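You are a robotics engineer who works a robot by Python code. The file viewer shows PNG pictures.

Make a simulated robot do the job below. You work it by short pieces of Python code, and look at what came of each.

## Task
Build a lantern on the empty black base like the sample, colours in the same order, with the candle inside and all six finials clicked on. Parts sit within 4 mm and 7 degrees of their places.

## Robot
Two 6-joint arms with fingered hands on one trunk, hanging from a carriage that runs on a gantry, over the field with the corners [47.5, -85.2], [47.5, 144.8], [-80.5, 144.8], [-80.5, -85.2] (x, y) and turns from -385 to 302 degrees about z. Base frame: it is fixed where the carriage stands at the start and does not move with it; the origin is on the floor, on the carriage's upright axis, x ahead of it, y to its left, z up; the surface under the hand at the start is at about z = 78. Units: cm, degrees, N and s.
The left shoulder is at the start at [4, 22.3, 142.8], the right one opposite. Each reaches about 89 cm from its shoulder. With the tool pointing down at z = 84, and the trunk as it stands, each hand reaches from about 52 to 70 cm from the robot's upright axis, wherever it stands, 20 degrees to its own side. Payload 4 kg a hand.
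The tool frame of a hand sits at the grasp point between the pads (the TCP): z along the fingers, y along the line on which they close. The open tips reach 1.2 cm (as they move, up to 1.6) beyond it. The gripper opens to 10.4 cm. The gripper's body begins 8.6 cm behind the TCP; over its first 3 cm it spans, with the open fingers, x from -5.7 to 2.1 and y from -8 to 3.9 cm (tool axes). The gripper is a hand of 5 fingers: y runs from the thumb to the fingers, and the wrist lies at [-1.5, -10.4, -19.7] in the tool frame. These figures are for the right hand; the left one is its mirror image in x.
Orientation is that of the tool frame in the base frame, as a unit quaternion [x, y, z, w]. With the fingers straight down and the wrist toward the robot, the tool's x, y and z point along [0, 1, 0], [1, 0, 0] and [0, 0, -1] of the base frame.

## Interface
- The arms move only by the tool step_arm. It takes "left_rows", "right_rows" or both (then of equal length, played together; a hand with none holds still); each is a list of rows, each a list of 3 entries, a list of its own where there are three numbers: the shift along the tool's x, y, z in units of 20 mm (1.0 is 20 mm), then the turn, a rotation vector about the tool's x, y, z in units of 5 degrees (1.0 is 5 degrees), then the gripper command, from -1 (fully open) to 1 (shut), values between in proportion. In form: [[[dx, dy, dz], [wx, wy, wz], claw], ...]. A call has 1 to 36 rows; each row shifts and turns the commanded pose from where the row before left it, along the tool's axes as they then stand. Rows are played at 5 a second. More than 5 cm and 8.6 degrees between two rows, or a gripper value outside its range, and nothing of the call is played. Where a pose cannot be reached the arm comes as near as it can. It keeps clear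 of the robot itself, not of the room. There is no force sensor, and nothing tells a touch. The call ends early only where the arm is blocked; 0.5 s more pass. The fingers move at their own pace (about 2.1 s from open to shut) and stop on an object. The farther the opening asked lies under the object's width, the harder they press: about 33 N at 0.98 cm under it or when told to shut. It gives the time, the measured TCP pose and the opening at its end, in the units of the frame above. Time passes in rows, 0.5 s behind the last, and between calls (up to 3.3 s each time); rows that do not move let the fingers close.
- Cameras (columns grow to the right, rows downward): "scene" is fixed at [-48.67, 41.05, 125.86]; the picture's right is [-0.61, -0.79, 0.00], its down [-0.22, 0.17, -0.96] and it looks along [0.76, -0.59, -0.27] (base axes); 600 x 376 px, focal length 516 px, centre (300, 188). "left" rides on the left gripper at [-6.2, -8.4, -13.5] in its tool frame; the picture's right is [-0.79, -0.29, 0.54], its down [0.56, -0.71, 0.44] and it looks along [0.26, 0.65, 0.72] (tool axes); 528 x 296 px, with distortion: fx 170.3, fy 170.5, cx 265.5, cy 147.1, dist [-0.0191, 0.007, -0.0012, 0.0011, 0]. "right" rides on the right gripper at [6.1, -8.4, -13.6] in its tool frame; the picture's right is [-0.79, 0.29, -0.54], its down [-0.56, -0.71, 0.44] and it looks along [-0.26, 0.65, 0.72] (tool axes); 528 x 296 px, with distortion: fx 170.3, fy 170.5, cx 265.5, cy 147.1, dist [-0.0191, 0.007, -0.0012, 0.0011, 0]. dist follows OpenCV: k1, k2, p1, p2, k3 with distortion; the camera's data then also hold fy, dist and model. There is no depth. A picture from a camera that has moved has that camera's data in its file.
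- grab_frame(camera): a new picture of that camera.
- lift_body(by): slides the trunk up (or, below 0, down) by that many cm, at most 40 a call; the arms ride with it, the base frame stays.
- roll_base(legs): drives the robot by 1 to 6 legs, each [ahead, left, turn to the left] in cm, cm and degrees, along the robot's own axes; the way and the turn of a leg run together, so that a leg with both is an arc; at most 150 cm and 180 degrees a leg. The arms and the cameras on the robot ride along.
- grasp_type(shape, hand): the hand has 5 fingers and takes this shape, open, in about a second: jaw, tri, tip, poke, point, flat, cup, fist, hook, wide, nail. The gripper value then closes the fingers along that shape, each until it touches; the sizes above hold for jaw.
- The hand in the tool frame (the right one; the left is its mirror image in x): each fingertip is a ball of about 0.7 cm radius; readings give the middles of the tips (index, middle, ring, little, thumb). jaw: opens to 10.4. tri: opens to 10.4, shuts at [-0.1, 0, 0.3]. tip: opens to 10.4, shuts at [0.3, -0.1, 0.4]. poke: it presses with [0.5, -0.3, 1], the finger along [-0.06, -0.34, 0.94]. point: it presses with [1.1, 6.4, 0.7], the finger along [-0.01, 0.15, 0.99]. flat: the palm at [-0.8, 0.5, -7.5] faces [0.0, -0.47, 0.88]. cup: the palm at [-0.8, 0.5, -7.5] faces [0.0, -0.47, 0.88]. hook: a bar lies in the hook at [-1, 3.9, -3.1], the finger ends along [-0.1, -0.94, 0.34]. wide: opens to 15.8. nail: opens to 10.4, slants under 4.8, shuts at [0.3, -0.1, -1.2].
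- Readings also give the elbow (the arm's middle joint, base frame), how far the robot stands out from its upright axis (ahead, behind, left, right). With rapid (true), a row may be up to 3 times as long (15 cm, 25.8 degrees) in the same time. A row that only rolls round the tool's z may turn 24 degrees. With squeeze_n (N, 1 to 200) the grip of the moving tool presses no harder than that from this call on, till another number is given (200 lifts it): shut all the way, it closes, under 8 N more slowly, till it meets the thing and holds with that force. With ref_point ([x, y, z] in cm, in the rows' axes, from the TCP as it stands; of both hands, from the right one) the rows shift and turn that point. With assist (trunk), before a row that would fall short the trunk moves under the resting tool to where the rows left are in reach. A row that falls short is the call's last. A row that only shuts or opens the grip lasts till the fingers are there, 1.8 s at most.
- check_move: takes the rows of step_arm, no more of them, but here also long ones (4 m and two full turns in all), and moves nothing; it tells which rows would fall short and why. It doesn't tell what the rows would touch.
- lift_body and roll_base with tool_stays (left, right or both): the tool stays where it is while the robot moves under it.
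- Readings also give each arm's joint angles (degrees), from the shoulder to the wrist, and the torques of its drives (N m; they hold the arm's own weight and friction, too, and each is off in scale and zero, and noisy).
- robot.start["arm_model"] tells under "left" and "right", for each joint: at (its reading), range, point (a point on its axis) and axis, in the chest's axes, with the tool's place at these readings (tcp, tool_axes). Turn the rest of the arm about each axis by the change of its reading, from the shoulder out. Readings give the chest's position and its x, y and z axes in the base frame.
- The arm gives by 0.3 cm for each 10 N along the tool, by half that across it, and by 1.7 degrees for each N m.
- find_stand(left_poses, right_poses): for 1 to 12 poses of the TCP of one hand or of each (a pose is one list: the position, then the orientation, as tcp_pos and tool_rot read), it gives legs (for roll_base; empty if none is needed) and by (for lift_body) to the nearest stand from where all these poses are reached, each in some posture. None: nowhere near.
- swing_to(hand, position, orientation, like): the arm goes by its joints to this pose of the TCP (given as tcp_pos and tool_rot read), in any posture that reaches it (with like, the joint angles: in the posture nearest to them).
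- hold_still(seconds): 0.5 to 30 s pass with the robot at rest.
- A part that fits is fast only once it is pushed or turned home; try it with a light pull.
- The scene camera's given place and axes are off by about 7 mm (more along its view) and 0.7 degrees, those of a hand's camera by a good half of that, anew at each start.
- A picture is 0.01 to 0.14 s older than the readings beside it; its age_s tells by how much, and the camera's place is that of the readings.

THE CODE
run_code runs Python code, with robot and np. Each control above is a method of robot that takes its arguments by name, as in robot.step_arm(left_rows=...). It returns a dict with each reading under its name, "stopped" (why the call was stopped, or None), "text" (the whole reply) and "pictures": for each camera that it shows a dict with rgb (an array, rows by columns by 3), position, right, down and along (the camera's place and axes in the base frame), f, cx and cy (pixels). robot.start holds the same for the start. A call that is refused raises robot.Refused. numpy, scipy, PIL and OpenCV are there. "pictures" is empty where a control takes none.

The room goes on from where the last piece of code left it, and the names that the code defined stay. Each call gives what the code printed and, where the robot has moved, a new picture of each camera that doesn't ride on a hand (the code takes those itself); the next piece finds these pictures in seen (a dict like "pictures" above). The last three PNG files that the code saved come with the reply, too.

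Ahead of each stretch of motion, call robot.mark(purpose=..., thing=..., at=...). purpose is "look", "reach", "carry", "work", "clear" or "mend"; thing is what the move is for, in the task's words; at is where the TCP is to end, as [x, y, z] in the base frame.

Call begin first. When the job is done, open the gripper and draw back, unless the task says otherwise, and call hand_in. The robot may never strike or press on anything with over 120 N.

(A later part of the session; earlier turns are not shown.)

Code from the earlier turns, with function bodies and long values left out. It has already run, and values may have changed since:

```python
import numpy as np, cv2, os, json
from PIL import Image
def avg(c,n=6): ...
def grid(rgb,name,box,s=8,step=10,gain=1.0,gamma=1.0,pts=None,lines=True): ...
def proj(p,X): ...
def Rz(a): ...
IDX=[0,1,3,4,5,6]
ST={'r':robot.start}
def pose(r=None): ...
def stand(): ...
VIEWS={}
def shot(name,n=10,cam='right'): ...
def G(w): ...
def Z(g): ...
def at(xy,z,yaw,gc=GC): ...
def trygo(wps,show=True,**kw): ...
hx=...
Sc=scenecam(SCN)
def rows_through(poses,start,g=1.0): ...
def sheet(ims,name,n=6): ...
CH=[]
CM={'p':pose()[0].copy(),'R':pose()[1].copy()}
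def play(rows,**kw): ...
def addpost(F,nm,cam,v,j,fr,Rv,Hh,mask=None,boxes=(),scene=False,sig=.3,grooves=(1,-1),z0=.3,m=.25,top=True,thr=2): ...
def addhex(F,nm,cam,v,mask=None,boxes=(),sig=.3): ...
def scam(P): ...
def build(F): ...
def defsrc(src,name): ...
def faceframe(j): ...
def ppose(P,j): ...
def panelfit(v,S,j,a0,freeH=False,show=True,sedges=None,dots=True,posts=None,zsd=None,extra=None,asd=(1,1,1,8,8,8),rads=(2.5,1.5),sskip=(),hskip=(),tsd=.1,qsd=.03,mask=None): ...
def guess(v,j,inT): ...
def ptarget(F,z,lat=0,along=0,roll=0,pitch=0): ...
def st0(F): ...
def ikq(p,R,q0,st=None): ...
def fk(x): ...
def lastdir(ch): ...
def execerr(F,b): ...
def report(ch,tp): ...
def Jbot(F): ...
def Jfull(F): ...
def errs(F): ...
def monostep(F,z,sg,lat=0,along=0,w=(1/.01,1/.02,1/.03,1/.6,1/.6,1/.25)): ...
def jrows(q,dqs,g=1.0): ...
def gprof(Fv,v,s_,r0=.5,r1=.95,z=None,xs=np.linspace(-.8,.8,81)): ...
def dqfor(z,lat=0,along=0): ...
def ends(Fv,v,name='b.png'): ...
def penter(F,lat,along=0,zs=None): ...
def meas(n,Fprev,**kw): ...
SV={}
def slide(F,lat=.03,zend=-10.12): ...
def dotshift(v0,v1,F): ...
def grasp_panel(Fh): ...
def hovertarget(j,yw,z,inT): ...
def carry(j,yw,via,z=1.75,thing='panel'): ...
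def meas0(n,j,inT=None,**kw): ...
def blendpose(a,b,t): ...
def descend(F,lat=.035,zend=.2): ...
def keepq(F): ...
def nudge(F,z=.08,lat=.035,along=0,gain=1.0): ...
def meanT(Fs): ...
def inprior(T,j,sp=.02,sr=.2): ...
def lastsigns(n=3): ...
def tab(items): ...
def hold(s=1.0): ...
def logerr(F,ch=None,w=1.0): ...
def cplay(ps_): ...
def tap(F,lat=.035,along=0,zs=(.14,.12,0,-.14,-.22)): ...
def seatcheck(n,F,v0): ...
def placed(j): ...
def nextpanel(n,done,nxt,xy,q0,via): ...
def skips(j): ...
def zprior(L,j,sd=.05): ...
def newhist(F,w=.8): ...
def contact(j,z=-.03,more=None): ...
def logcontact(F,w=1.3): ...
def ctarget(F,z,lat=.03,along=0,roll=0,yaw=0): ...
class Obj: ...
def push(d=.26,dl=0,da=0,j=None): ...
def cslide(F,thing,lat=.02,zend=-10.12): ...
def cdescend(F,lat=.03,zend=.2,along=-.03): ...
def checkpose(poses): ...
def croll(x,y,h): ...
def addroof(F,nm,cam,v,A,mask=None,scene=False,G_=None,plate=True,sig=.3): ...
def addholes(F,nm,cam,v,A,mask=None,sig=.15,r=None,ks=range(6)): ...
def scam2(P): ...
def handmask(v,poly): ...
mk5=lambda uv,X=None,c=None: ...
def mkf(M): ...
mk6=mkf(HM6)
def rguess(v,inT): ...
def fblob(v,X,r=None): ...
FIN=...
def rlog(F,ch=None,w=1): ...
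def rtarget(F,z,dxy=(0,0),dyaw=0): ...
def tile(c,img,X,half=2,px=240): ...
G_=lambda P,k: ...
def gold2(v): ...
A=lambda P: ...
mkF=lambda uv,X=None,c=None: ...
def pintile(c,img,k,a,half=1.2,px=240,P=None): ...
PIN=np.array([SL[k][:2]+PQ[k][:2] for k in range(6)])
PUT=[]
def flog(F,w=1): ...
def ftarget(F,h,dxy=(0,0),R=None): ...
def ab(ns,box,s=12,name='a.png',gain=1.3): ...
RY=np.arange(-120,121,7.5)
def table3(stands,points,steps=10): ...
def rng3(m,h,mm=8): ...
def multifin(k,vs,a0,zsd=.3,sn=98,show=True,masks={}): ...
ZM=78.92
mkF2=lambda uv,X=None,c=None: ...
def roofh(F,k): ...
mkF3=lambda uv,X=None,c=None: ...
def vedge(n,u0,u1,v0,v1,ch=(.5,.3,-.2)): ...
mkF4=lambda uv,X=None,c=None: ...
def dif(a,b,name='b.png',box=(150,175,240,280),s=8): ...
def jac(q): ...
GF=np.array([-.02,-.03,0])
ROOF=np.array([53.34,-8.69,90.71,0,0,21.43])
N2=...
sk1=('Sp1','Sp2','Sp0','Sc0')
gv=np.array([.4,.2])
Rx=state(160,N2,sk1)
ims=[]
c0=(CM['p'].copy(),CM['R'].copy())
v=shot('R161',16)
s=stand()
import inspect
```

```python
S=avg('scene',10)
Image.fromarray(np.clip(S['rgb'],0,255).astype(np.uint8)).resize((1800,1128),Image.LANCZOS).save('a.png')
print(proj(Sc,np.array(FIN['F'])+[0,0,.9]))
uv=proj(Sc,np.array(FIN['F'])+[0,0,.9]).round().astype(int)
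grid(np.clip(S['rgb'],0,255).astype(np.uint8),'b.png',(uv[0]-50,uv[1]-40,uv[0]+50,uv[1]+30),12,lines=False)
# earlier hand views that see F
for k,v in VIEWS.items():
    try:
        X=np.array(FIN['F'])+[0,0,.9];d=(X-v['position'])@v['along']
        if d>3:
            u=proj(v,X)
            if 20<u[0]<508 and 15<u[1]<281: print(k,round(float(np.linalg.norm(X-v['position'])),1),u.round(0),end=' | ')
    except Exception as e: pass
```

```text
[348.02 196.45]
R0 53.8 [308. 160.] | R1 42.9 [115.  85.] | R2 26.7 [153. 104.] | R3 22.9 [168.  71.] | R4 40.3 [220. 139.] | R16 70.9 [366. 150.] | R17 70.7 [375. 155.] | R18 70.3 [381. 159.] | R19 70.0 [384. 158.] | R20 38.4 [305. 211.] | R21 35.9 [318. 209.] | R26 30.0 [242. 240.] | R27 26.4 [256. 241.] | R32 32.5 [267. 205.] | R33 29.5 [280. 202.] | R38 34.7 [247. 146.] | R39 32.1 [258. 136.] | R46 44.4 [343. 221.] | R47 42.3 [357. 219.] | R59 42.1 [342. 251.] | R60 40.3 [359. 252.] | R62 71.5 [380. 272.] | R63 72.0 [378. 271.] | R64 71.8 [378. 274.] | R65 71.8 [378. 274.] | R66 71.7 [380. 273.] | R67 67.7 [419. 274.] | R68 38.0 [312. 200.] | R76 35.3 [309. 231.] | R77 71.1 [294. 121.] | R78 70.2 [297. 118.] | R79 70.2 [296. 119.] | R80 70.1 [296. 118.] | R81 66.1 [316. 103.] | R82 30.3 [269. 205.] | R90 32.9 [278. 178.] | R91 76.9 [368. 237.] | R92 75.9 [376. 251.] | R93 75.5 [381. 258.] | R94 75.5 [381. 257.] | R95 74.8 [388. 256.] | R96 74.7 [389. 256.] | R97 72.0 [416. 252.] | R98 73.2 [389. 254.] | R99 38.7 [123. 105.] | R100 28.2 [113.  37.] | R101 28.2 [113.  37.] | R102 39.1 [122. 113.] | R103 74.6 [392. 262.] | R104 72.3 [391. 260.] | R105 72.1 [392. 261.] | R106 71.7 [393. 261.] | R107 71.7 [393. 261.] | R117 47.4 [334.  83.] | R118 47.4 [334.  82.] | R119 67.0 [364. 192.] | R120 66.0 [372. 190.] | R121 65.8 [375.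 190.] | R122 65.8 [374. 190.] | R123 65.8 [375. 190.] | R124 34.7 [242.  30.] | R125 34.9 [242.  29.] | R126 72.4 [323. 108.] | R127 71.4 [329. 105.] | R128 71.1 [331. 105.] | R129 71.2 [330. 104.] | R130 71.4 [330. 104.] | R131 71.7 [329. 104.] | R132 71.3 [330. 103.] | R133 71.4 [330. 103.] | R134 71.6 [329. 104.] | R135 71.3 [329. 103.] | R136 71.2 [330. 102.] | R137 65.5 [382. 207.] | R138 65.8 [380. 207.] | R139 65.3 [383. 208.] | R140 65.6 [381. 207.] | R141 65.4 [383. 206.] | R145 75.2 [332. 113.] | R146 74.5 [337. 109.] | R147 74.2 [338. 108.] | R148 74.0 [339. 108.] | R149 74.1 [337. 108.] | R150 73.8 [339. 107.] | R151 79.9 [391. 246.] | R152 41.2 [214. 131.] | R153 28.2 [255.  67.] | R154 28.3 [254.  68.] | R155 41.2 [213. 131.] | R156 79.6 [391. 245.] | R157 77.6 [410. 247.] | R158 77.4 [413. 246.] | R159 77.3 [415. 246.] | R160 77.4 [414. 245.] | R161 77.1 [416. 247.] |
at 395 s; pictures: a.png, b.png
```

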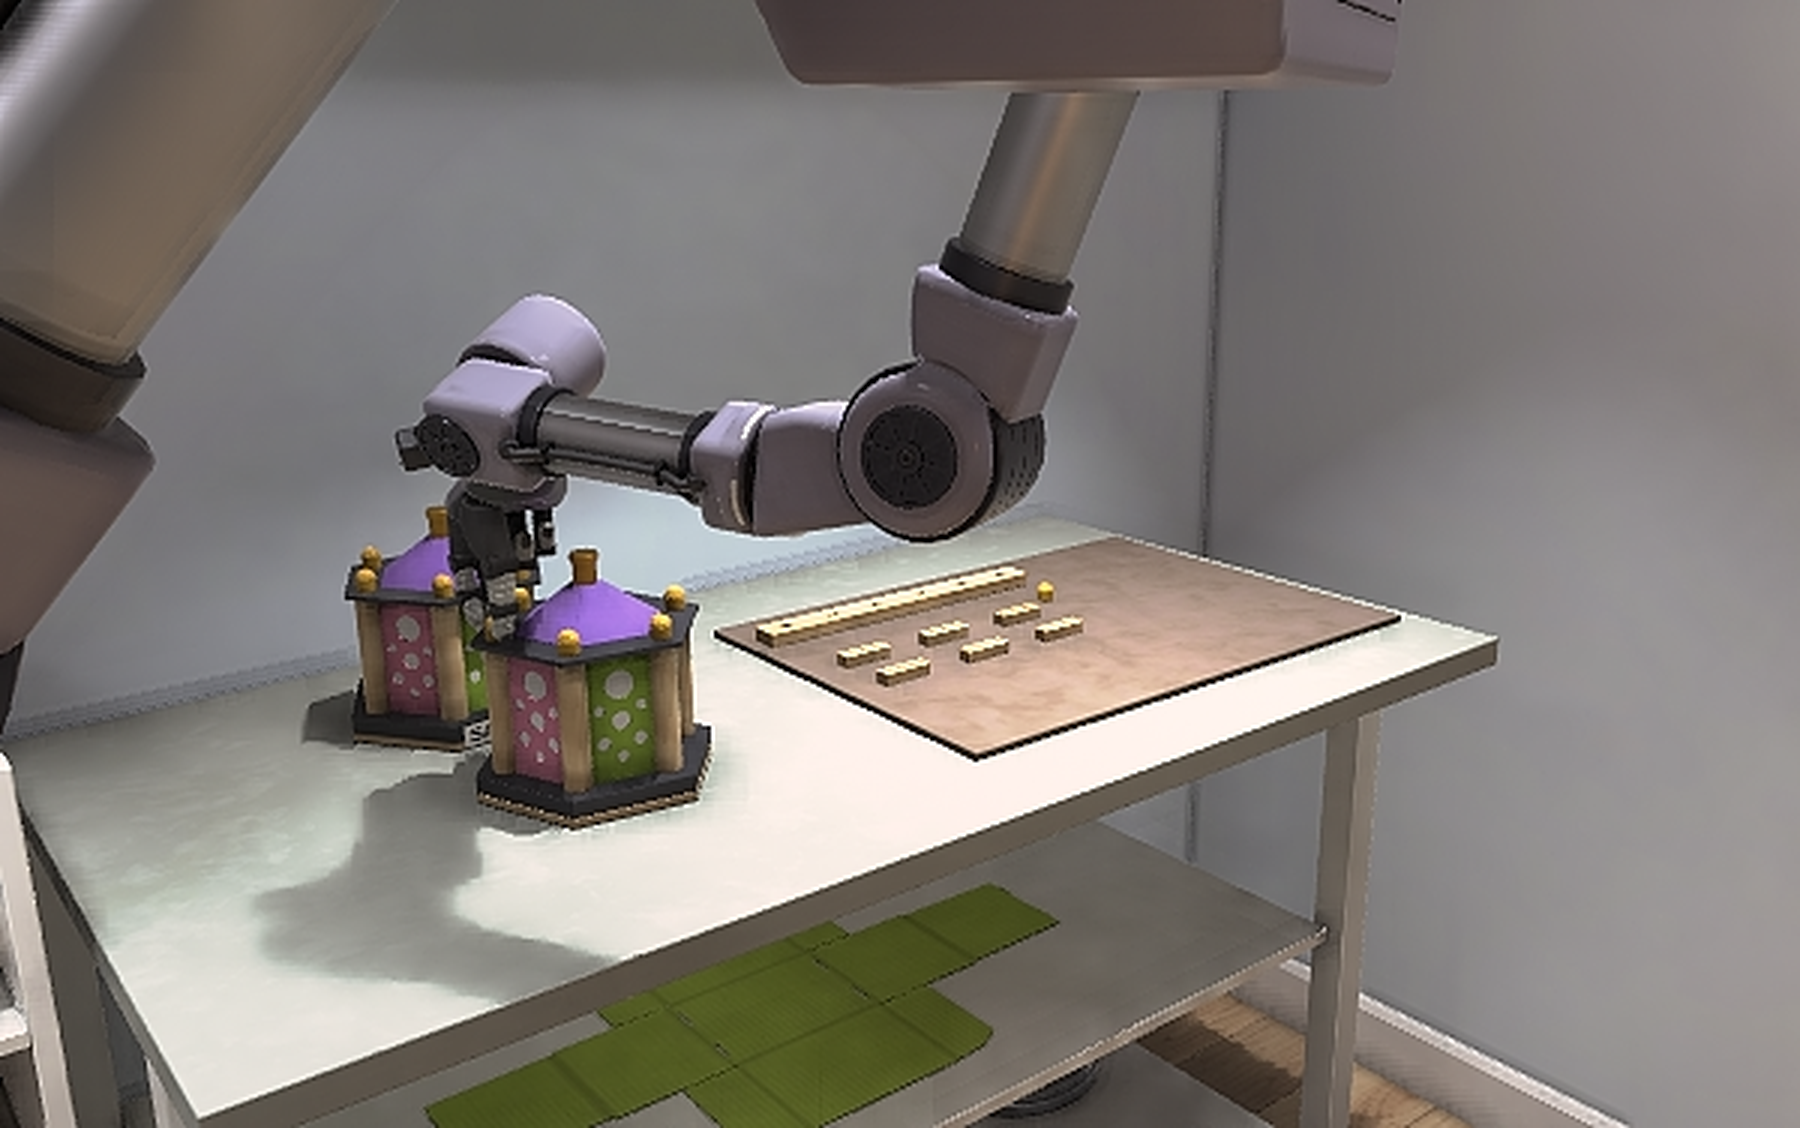

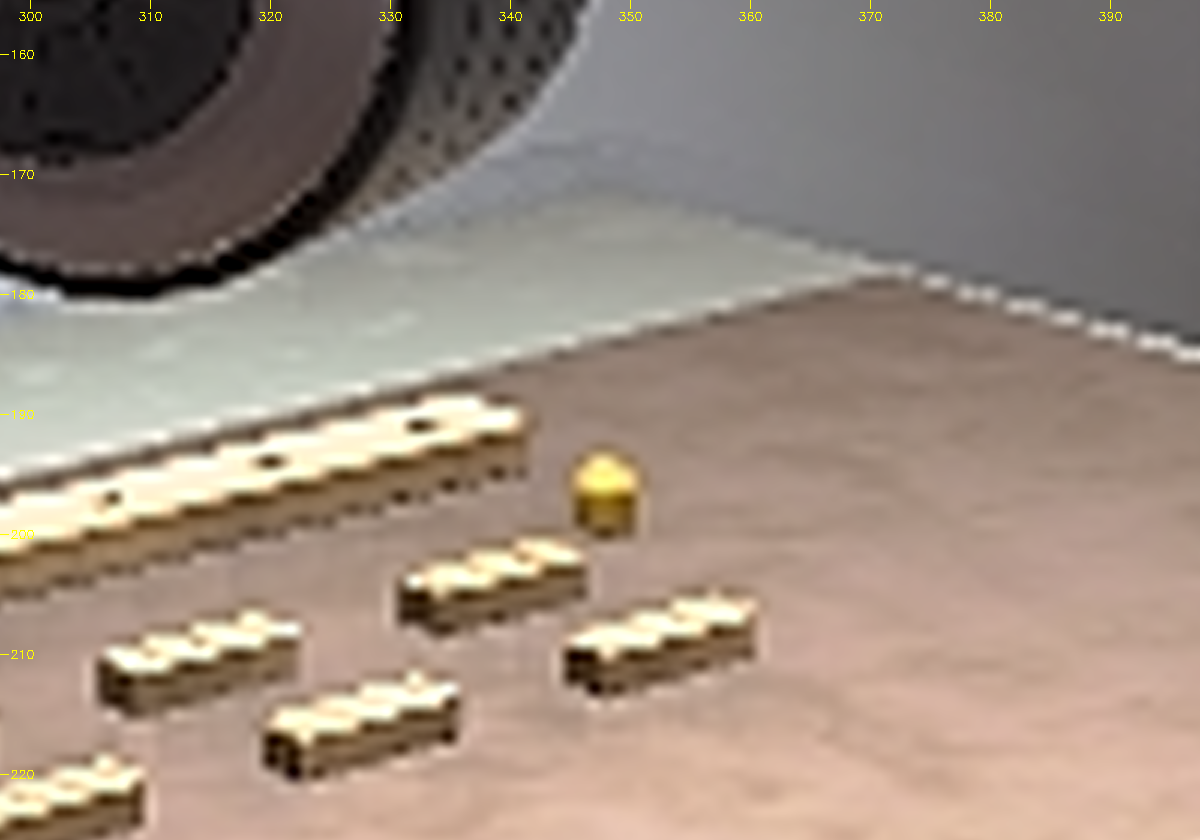

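```python
L=avg('left',12)
Image.fromarray(np.clip(L['rgb'],0,255).astype(np.uint8)).resize((1584,888),Image.LANCZOS).save('a.png')
print(L['position'],L['along'])
stands=[(3.1,-53,20,142.9),(0,-56,27.5,142.9),(3,-58,27.5,142.9),(-1,-60,27.5,142.9),(0,-50,20,142.9),(-2,-64,27.5,142.9),(2,-64,27.5,142.9),(4,-68,27.5,142.9)]
pts=[(62.94,-65.3,80.3),(62.94,-65.3,90),(62.94,-65.3,99.4)]
m,q=table3(stands,pts)
for s,mm in zip(stands,m):
    print(s,(Rz(-s[2])@np.r_[np.array(pts[0][:2])-s[:2],0]).round(1)[:2],[rng3(x,s[2]) for x in mm])
print(ST['r']['right_joint angles'],ST['r']['right_elbow'],ST['r']['left_tcp_pos'],ST['r']['left_elbow'],ST['r']['stands out'])
```

```text
[ 19.94  55.76 121.29] [ 0.46  0.53 -0.72]
(3.1, -53, 20, 142.9) [ 52. -32.] ['[-70,87]', '[-100,132]', '[-85,110]']
(0, -56, 27.5, 142.9) [ 51.5 -37.3] ['[-62,87]', '[-92,125]', '[-77,117]']
(3, -58, 27.5, 142.9) [ 49.8 -34.2] ['[-77,102]', '[-92,147]', '[-70,117]']
(-1, -60, 27.5, 142.9) [ 54.3 -34.2] ['[-47,80]', '[-92,117]', '[-77,117]']
(0, -50, 20, 142.9) [ 53.9 -35.9] ['[-62,72]', '[-100,110]', '[-85,110]']
(-2, -64, 27.5, 142.9) [ 57.  -31.1] ['[-32,72]', '[-77,110]', '[-85,125]']
(2, -64, 27.5, 142.9) [ 53.5 -29.3] ['[-55,95]', '[-92,-92][-32,132]', '[-17,117]']
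(4, -68, 27.5, 142.9) [ 53.5 -24.8] ['[-2,102]', '[12,140]', '[20,117]']
[13.2, -3.3, 0.0, 81.3, -26.3, -65.0, 40.4] [13.95, -10.93, 109.89] [24.48, 65.16, 107.8] [-7.95, 41.84, 116.07] [66.8, 9.4, 48.7, 37.0]
at 395 s; pictures: a.png
```

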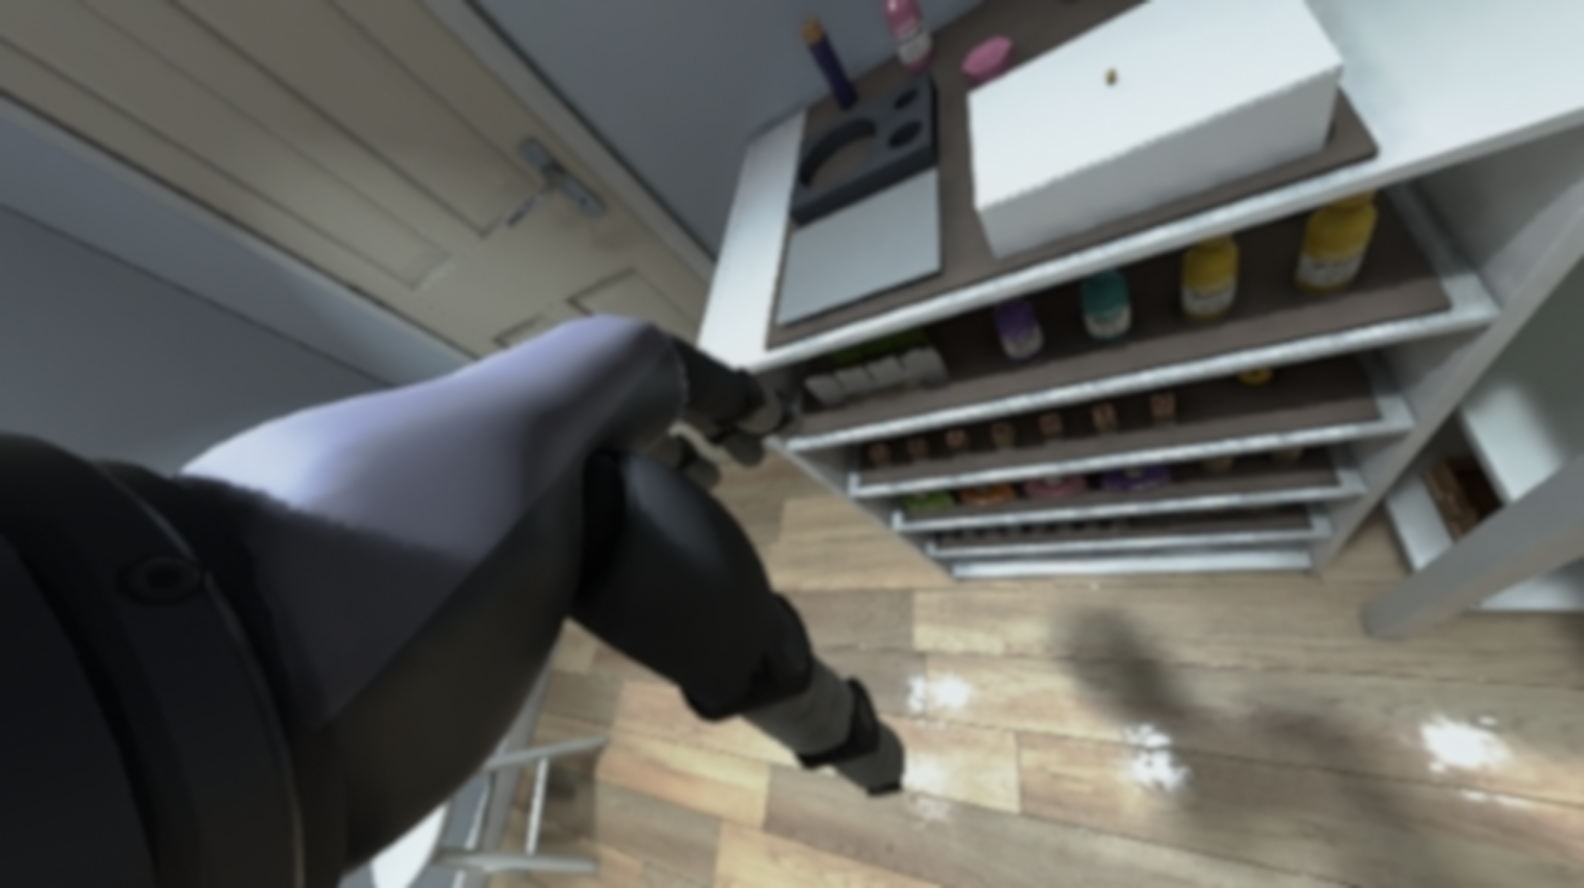

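```python
p,R=pose()
w=[(p+[0,0,3.3],R,G(3.0),2.0),(*at((55.0,-3.0),99.4,12),G(3.8))]
look(w)
robot.mark(purpose='clear',thing='finial',at=[55.0,-3.0,99.4])
r=trygo(w)
v=shot('R162',16);SV[162]=avg('scene',12)
Image.fromarray(np.clip(v['rgb'],0,255).astype(np.uint8)).resize((1584,888),Image.LANCZOS).save('a.png')
grid(np.clip(SV[162]['rgb'],0,255).astype(np.uint8),'b.png',(105,160,250,285),8,lines=False)
```

```text
8
[[ 55  -2  92  -8  14  -3  81 -26 -65  41  20]
 [ 55  -2  93  -8  14  -3  82 -26 -66  40  20]
 [ 55  -2  94  -8  14  -3  85 -25 -69  39  20]
 [ 55  -2  96  -6  14  -3  87 -23 -70  35  20]
 [ 55  -2  97  -1  14  -1  91 -18 -71  29  22]
 [ 55  -2  98   5  13   1  94 -13 -73  23  24]
 [ 55  -3  99   9  13   2  95  -9 -74  19  25]
 [ 55  -3  99  11  13   3  97  -7 -74  16  26]
 [ 55  -3  99  12  13   4  97  -6 -75  16  27]] min margin 20 at row 2, max joint step 7
every row is in reach
 min margin 20 at row 2, max joint step 7
t 396.9 pos [55.12 -2.83 99.44] yaw 12.18 ztilt [-0.14 -0.18] w 3.7 q [ 13.   4.   0.  97.  -6. -75.  15.] stand [-8.68, 0.05, 27.5] 142.91  
    chain err [ 0.21 -0.31  0.09] [-0.15  0.17  0.33]  call err [0.18 0.03 0.04] [-0.18  0.14  0.18]
   rows 8 err [0.18 0.03 0.04] [-0.18  0.14  0.18]
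at 397 s; pictures: scene, a.png, b.png
```

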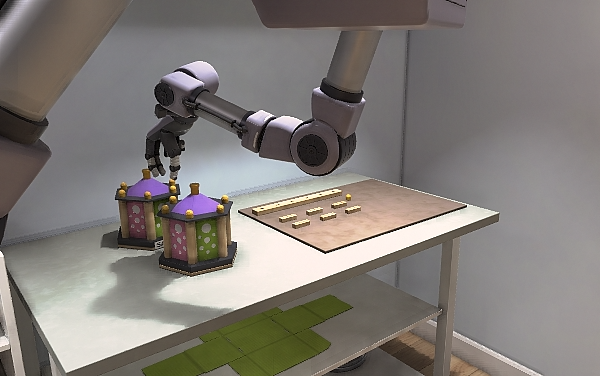

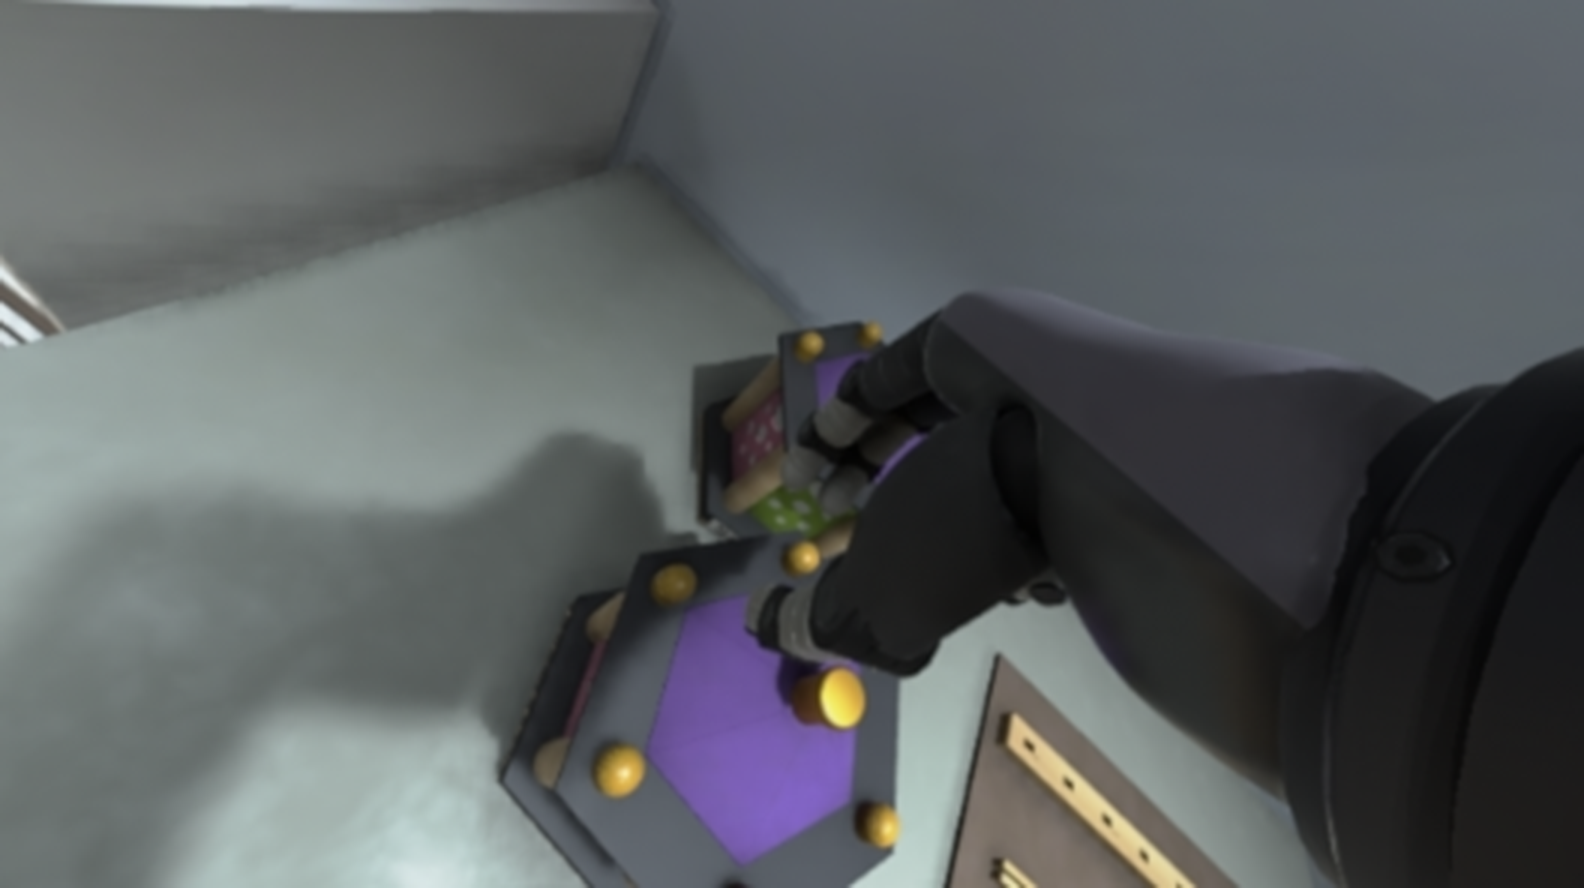

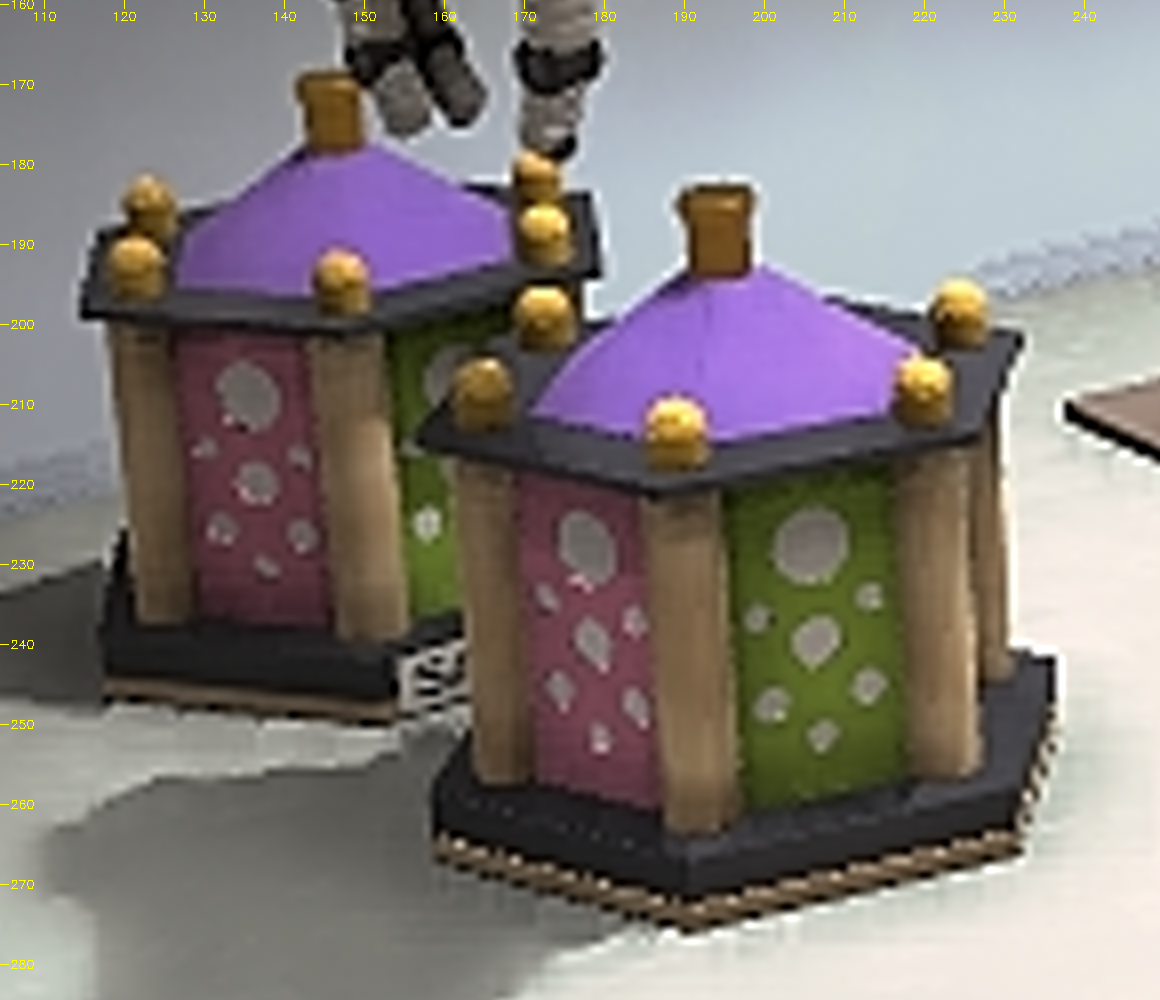

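```python
def sray(u,v_):
    d=np.array(Sc['along'])+(u-Sc['cx'])/Sc['f']*np.array(Sc['right'])+(v_-Sc['cy'])/Sc['f']*np.array(Sc['down']);return np.array(Sc['position']),d
for (u,v_,z) in [(427,333,0),(500,368,0),(499,212,78.06),(356,172,78.06),(466,206,78.9)]:
    o,d=sray(u,v_);print((u,v_),(o+d*(z-o[2])/d[2]).round(1))
print(ST['r']['stands out'],ST['r']['right_elbow'])
print(sorted({tuple(np.round(c['r']['robot x, y, heading'],0)) for c in CH},key=lambda s:s[1])[:6])
```

```text
(427, 333) [  77.  -128.6    0. ]
(500, 368) [  42.4 -130.8    0. ]
(499, 212) [ 27.6 -92.4  78.1]
(356, 172) [ 88.3 -93.4  78.1]
(466, 206) [ 35.6 -87.6  78.9]
[66.8, 9.4, 48.7, 38.4] [16.0, -14.81, 110.01]
[(np.float64(-7.0), np.float64(-61.0), np.float64(12.0)), (np.float64(-14.0), np.float64(-47.0), np.float64(12.0)), (np.float64(-8.0), np.float64(-7.0), np.float64(27.0)), (np.float64(9.0), np.float64(-5.0), np.float64(27.0)), (np.float64(-8.0), np.float64(0.0), np.float64(28.0)), (np.float64(-9.0), np.float64(0.0), np.float64(28.0))]
at 397 s; pictures: none, as the robot has not moved
```

```python
robot.mark(purpose='reach',thing='finial',at=[62.94,-65.3,80.3])
croll(-0.8,-61.5,27.5)
v=shot('R163',16);SV[163]=avg('scene',10);L163=avg('left',16)
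Image.fromarray(np.clip(v['rgb'],0,255).astype(np.uint8)).resize((1584,888),Image.LANCZOS).save('a.png')
Image.fromarray(np.clip(L163['rgb'],0,255).astype(np.uint8)).resize((1584,888),Image.LANCZOS).save('b.png')
Ff=finfit(v,(62.94,-65.3,ZM,0,0),(.5,.5,.04,.01,.01),SV[163],mask=mk5)
```

```text
t 400.5 pos [ 62.81 -64.38  99.41] yaw 12.18 ztilt [-0.14 -0.18] w 3.7 q [ 13.   4.   0.  98.  -6. -75.  15.] stand [-0.33, -61.34, 27.5] 142.86  
    chain err after roll [-0.45 -0.47  0.06]
  finial [ 63.03 -65.3   78.93  -0.    -0.  ] +- [0.07 0.07 0.04 0.01 0.01] d [ 0.   -0.02  0.02 -0.02  0.01 -0.  ] in tool [-0.94  0.12 20.5 ] axis [-0.1 -0.2] r,h [0.7] [0.94]
  H-1 n5 -0.11/0.02; H1 n5 -0.06/0.02; Hfoot n8 0.25/0.07; Hdome n12 0.16/0.11; S-1 n3 -0.16/0.14; S1 n3 -0.19/0.07; Sfoot n3 0.44/0.35; Sdome n7 -0.06/0.12
at 401 s; pictures: scene, a.png, b.png, t.png
```

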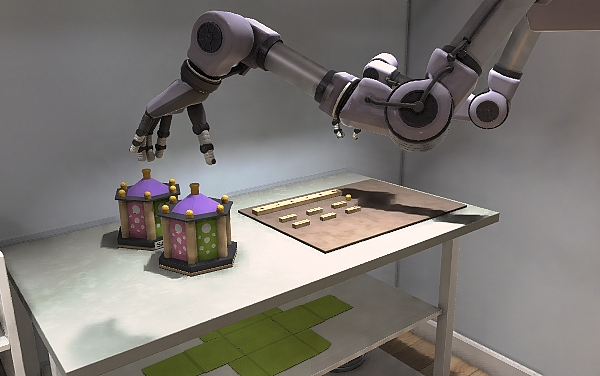

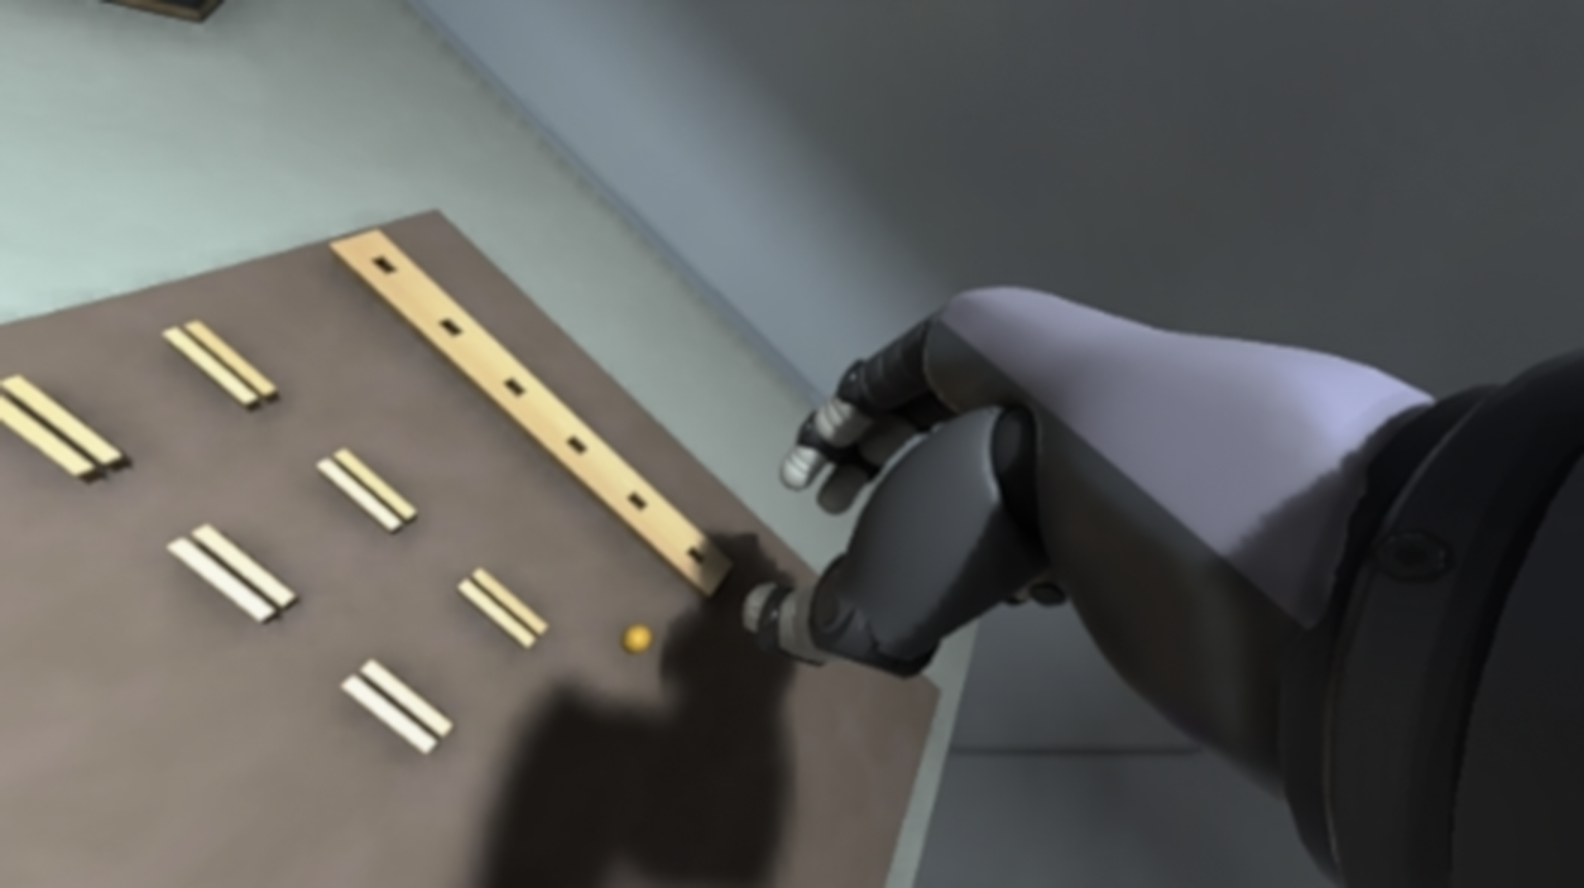

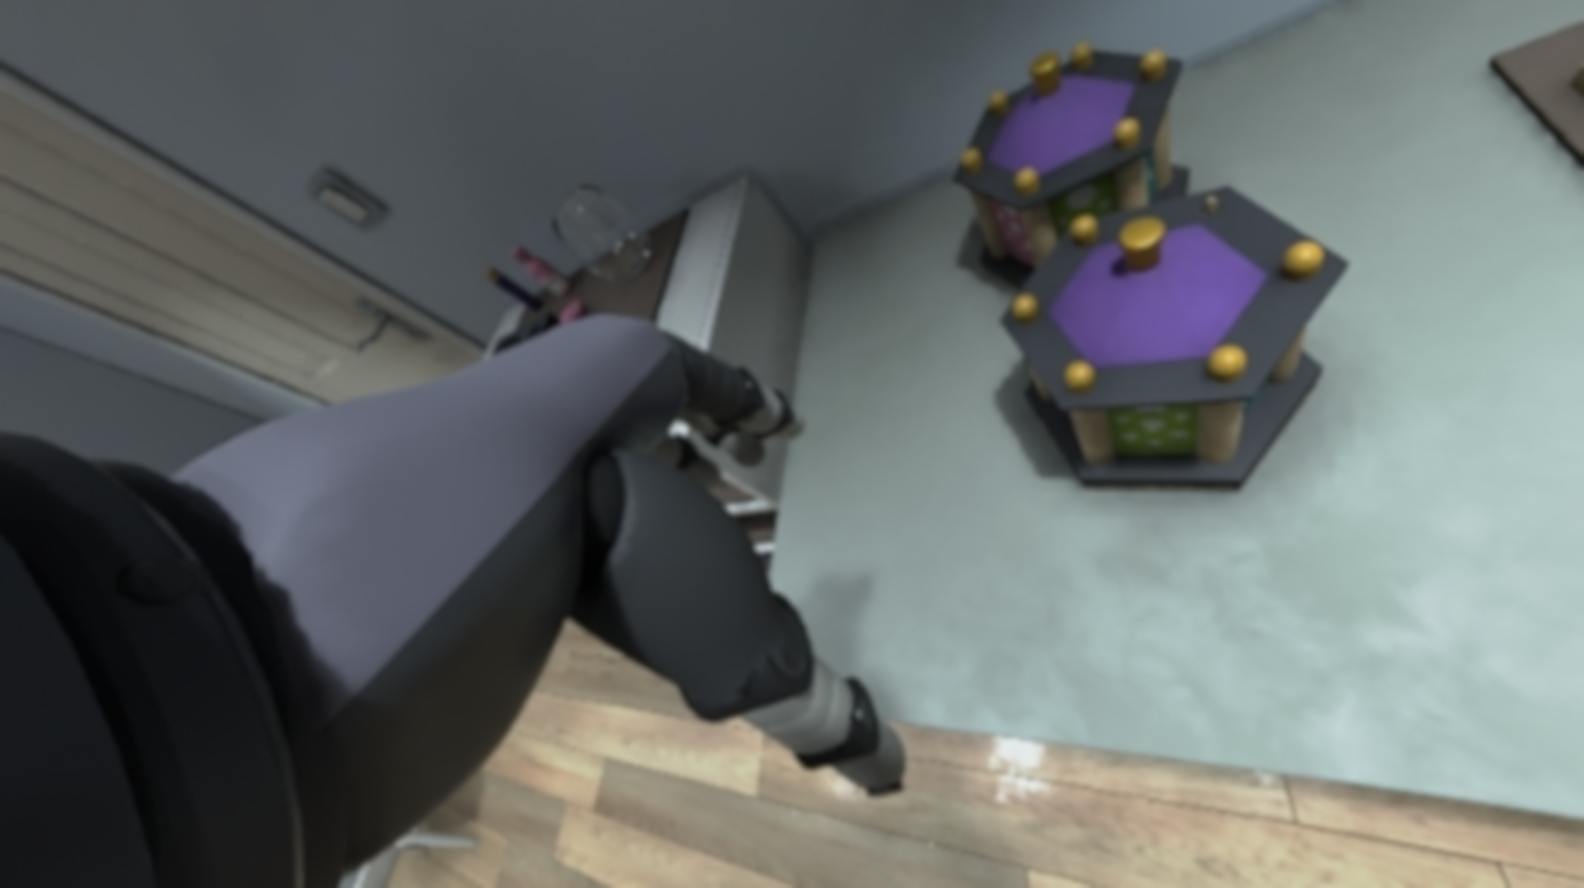

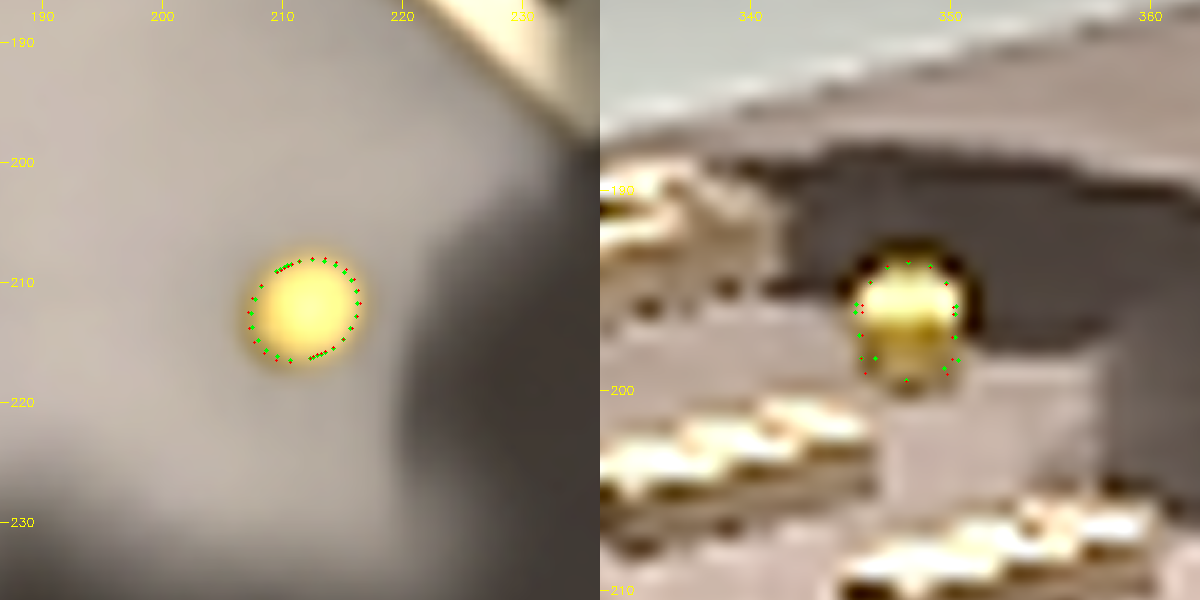

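```python
xy=np.array([63.03,-65.3]);yb=22
w=[(*at(xy,84,yb,GF),G(3.8),4.0),(*at(xy,82.4,yb,GF),G(3.4),2.0),(*at(xy,ZM+1.45,yb,GF),G(3.2),1.0)]
look(w)
r=trygo(w)
v=shot('R164',16);SV[164]=avg('scene',8)
Ff=finfit(v,(*xy,ZM,0,0),(.3,.3,.04,.01,.01),None,mask=mk6)
print(tipcentre(),ST['r']['right_fingertips'])
```

```text
10
[[ 63 -64  99  12  13   4  98  -6 -75  15  27]
 [ 63 -64  99  13  12   4  97  -6 -74  15  27]
 [ 63 -65  97  14  12   4  95  -5 -71  14  27]
 [ 63 -65  94  16  11   5  91  -3 -65  13  28]
 [ 63 -65  90  18  10   5  85  -1 -58  11  28]
 [ 63 -65  87  20  10   6  78   1 -52   8  29]
 [ 63 -65  84  22  11   6  73   2 -47   6  29]
 [ 63 -65  83  22  12   6  69   2 -44   5  29]
 [ 63 -65  82  22  12   5  66   2 -42   5  28]
 [ 63 -65  81  22  13   5  64   2 -40   5  28]
 [ 63 -65  80  22  13   5  62   2 -39   5  28]] min margin 27 at row 0, max joint step 7
every row is in reach
 min margin 27 at row 0, max joint step 7
t 403.6 pos [ 63.04 -65.23  80.43] yaw 21.86 ztilt [-0.09  0.06] w 3.26 q [ 14.   5.   0.  62.   2. -39.   5.] stand [-0.33, -61.38, 27.5] 142.86  
    chain err [-0.51 -0.48  0.12] [-0.09  0.26  0.18]  call err [-0.01  0.04  0.06] [ 0.06  0.1  -0.14]
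   rows 10 err [-0.01  0.04  0.06] [ 0.06  0.1  -0.14]
  finial [ 63.03 -65.3   78.92   0.     0.  ] +- [0.3  0.3  0.04 0.01 0.01] d [0. 0. 0. 0. 0. 0.] in tool [-0.16 -0.04  1.46] axis [0.1 0. ] r,h [0.76] [0.97]
  
(array([-0.07,  0.01]), np.float64(2.4609200871362646)) [[0.78, 2.32, 0.4], [-1.02, 2.28, 0.45], [-2.63, -0.71, -5.49], [-4.19, -1.01, -6.25], [-0.01, -2.45, 0.32]]
at 404 s; pictures: scene, t.png
```

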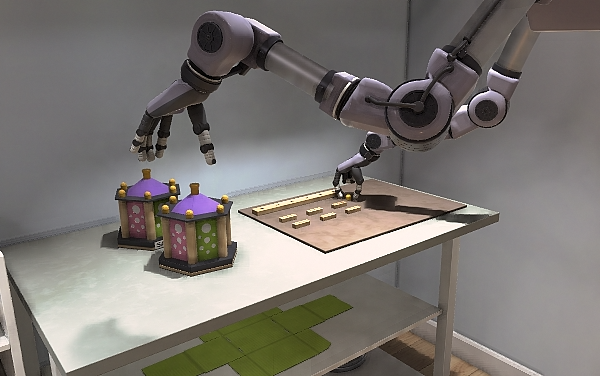

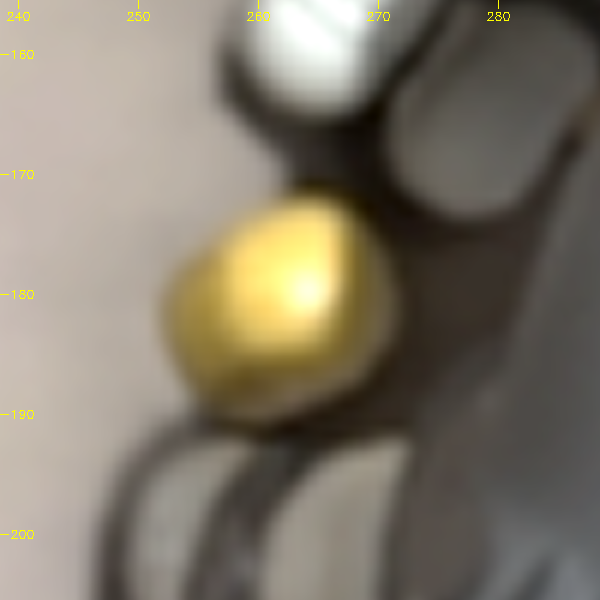

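```python
Ff=finfit(VIEWS['R164'],(*xy,ZM,0,0),(.3,.3,.04,.01,.01),None,mask=None)
for c in CH[-22:]:
    if len(c['rows'])<=3: print(np.round(c['rows'][0][0],3)*2,[round(r[2],2) for r in c['rows']],c['p1'].round(2),c['r']['right_width'],c['r']['right_fingertips'][0:2],c['r']['right_fingertips'][4])
```

```text
finial [ 62.99 -65.22  78.91  -0.    -0.  ] +- [0.09 0.07 0.04 0.01 0.01] d [ 0.   -0.    0.03  0.02  0.    0.  ] in tool [-0.06 -0.05  1.51] axis [0.2 0. ] r,h [0.73] [0.94]
  H-1 n5 0.06/0.08; H1 n5 -0.05/0.13; Hfoot n8 0.07/0.14; Hdome n12 0.03/0.26
[-0.08 -0.03  0.3 ] [0.52] [ 28.82 -59.34  79.52] 2.27 [[0.67, 1.84, 0.46], [-1.02, 1.9, 0.39]] [-0.05, -1.87, 0.28]
[ 0.1  -0.09  0.08] [0.58, 1.0] [ 28.84 -59.24  79.59] 0.58 [[0.61, 0.81, 0.55], [-1.1, 0.76, 0.44]] [-0.12, -1.52, 0.33]
[-0.   -0.1  -0.03] [0.54, 1.0] [ 45.26 -65.86  80.42] 0.89 [[0.62, 0.88, 0.42], [-1.0, 0.7, 0.41]] [0.01, -1.67, 0.32]
at 404 s; pictures: t.png
```

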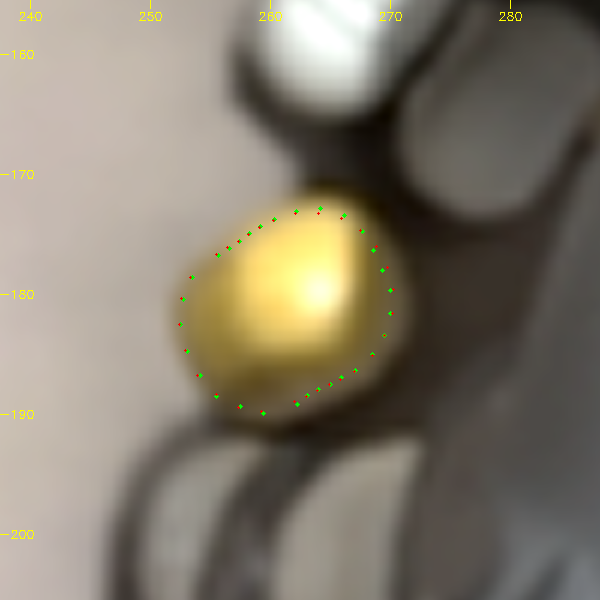

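```python
d=Ff.inT[0]-np.array([-0.01,-0.07,1.39]);print(d)
r=play([[(d/2).tolist(),[0,0,0],G(2.4)],Z(1.0)],squeeze_n=12)
print(tipcentre(),r['right_fingertips'],r['right_joint torques'])
v=shot('R165',16);SV[165]=avg('scene',6)
Fg=finfit(v,Ff.v['a'],(.2,.2,.03,1.5,1.5),None,mask=mkF4)
```

```text
[-0.05  0.02  0.12]
t 405.0 pos [ 63.16 -65.29  80.24] yaw 21.86 ztilt [0.06 0.09] w 0.84 q [ 14.   5.   0.  62.   2. -39.   5.] stand [-0.33, -61.38, 27.5] 142.86  
    chain err [-0.43 -0.51  0.05] [-0.06  0.1   0.18]  call err [ 0.08 -0.02 -0.07] [ 0.03 -0.16 -0.  ]
(array([-0.08, -0.16]), np.float64(1.3702760793035726)) [[0.61, 1.02, 0.4], [-0.99, 0.86, 0.41], [-2.59, -0.67, -5.58], [-4.19, -1.01, -6.25], [0.03, -1.53, 0.26]] [9.66, 3.73, 0.48, 8.34, -0.69, 1.05, 0.06]
  finial [ 62.98 -65.27  78.9   -1.59  -0.79] +- [0.09 0.07 0.03 1.21 1.43] d [ 0.    0.01  0.03  0.01  0.01 -0.  ] in tool [-0.05 -0.19  1.39] axis [ 1.9 -0.1] r,h [0.73] [0.94]
  H-1 n5 -0.03/0.08; Hfoot n3 0.25/0.02; Hdome n8 0.07/0.18
at 405 s; pictures: scene, t.png
```

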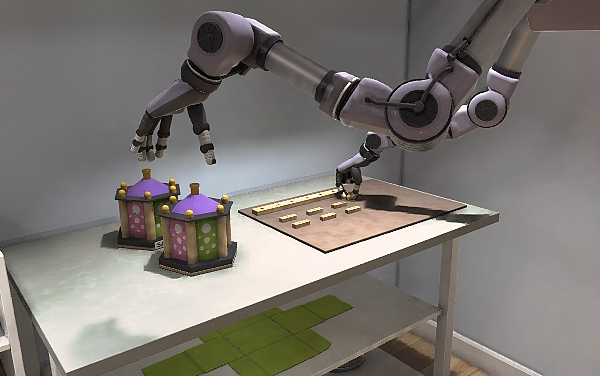

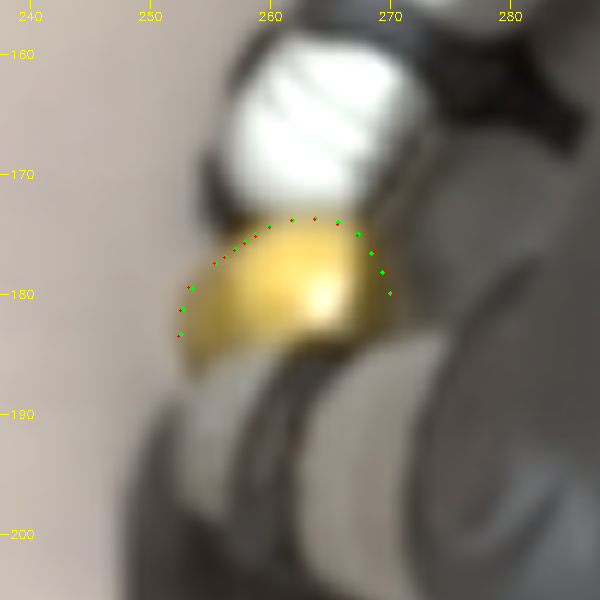

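```python
IN=Fg.inT[0].copy();p,R=pose()
m,q=table3([(-6,-5.5,27.5,142.9)],[(58.8,-13,92.1),(58.8,-13,98),(52,-20,104)])
print([rng3(x,27.5) for x in m[0]],m[0][0].round(0),RY+27.5)
w=[(p+[0,0,2.5],R,1.0,2.0),(*at((64.4,-68.7),98.0,50),1.0)]
look(w)
robot.mark(purpose='carry',thing='finial',at=[58.8,-13.0,92.1])
r=trygo(w)
if r is not None:
    croll(-6.0,-5.5,27.5)
    v=shot('R166',16);SV[166]=avg('scene',10)
    Image.fromarray(np.clip(v['rgb'],0,255).astype(np.uint8)).resize((1584,888),Image.LANCZOS).save('a.png')
    print(tipcentre())
```

```text
['[-92,125]', '[-85,117]', '[-55,117]'] [ 15.  15.  15.  15.  15.  15.  15.  16.  17.  18.  19.  21.  22.  24.  26.  28.  30.  32.  34.  36.  37.  38.  39.  38.  34.  30.  26.  22.  19.  10.  -5. -15. -24.] [-92.5 -85.  -77.5 -70.  -62.5 -55.  -47.5 -40.  -32.5 -25.  -17.5 -10.   -2.5   5.   12.5  20.   27.5  35.   42.5  50.   57.5  65.   72.5  80.   87.5  95.  102.5 110.
 117.5 125.  132.5 140.  147.5]
9
[[ 63 -65  80  22  14   5  62   2 -39   5  28]
 [ 63 -65  81  22  13   5  64   2 -40   5  28]
 [ 63 -65  82  22  12   6  68   3 -43   4  29]
 [ 63 -66  85  26  11   7  74   7 -48   0  30]
 [ 64 -66  88  32  11  11  81  15 -55  -7  34]
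 [ 64 -67  92  38  11  15  87  22 -62 -13  38]
 [ 64 -68  94  43  11  18  91  28 -67 -16  41]
 [ 64 -68  96  47  12  20  94  32 -70 -19  43]
 [ 64 -69  98  49  12  22  95  35 -72 -20  43]
 [ 64 -69  98  50  13  22  95  36 -73 -20  42]] min margin 28 at row 0, max joint step 7
every row is in reach
 min margin 28 at row 0, max joint step 7
t 407.3 pos [ 64.2  -68.43  98.06] yaw 50.27 ztilt [ 0.11 -0.04] w 0.7 q [ 13.  22.   0.  95.  35. -73. -21.] stand [-0.33, -61.38, 27.5] 142.86  
    chain err [-0.46 -0.29  0.11] [-0.1  -0.    0.45]  call err [-0.07  0.2   0.06] [-0.04 -0.11  0.27]
   rows 9 err [-0.07  0.2   0.06] [-0.04 -0.11  0.27]
t 410.7 pos [ 58.24 -12.14  98.1 ] yaw 51.21 ztilt [ 0.22 -0.08] w 0.71 q [ 13.  22.   0.  95.  35. -73. -21.] stand [-6.71, -5.88, 28.6] 142.92  
    chain err after roll [-0.15 -0.75  0.15]
(array([-0.07, -0.04]), np.float64(1.260045569961224))
at 411 s; pictures: scene, a.png
```

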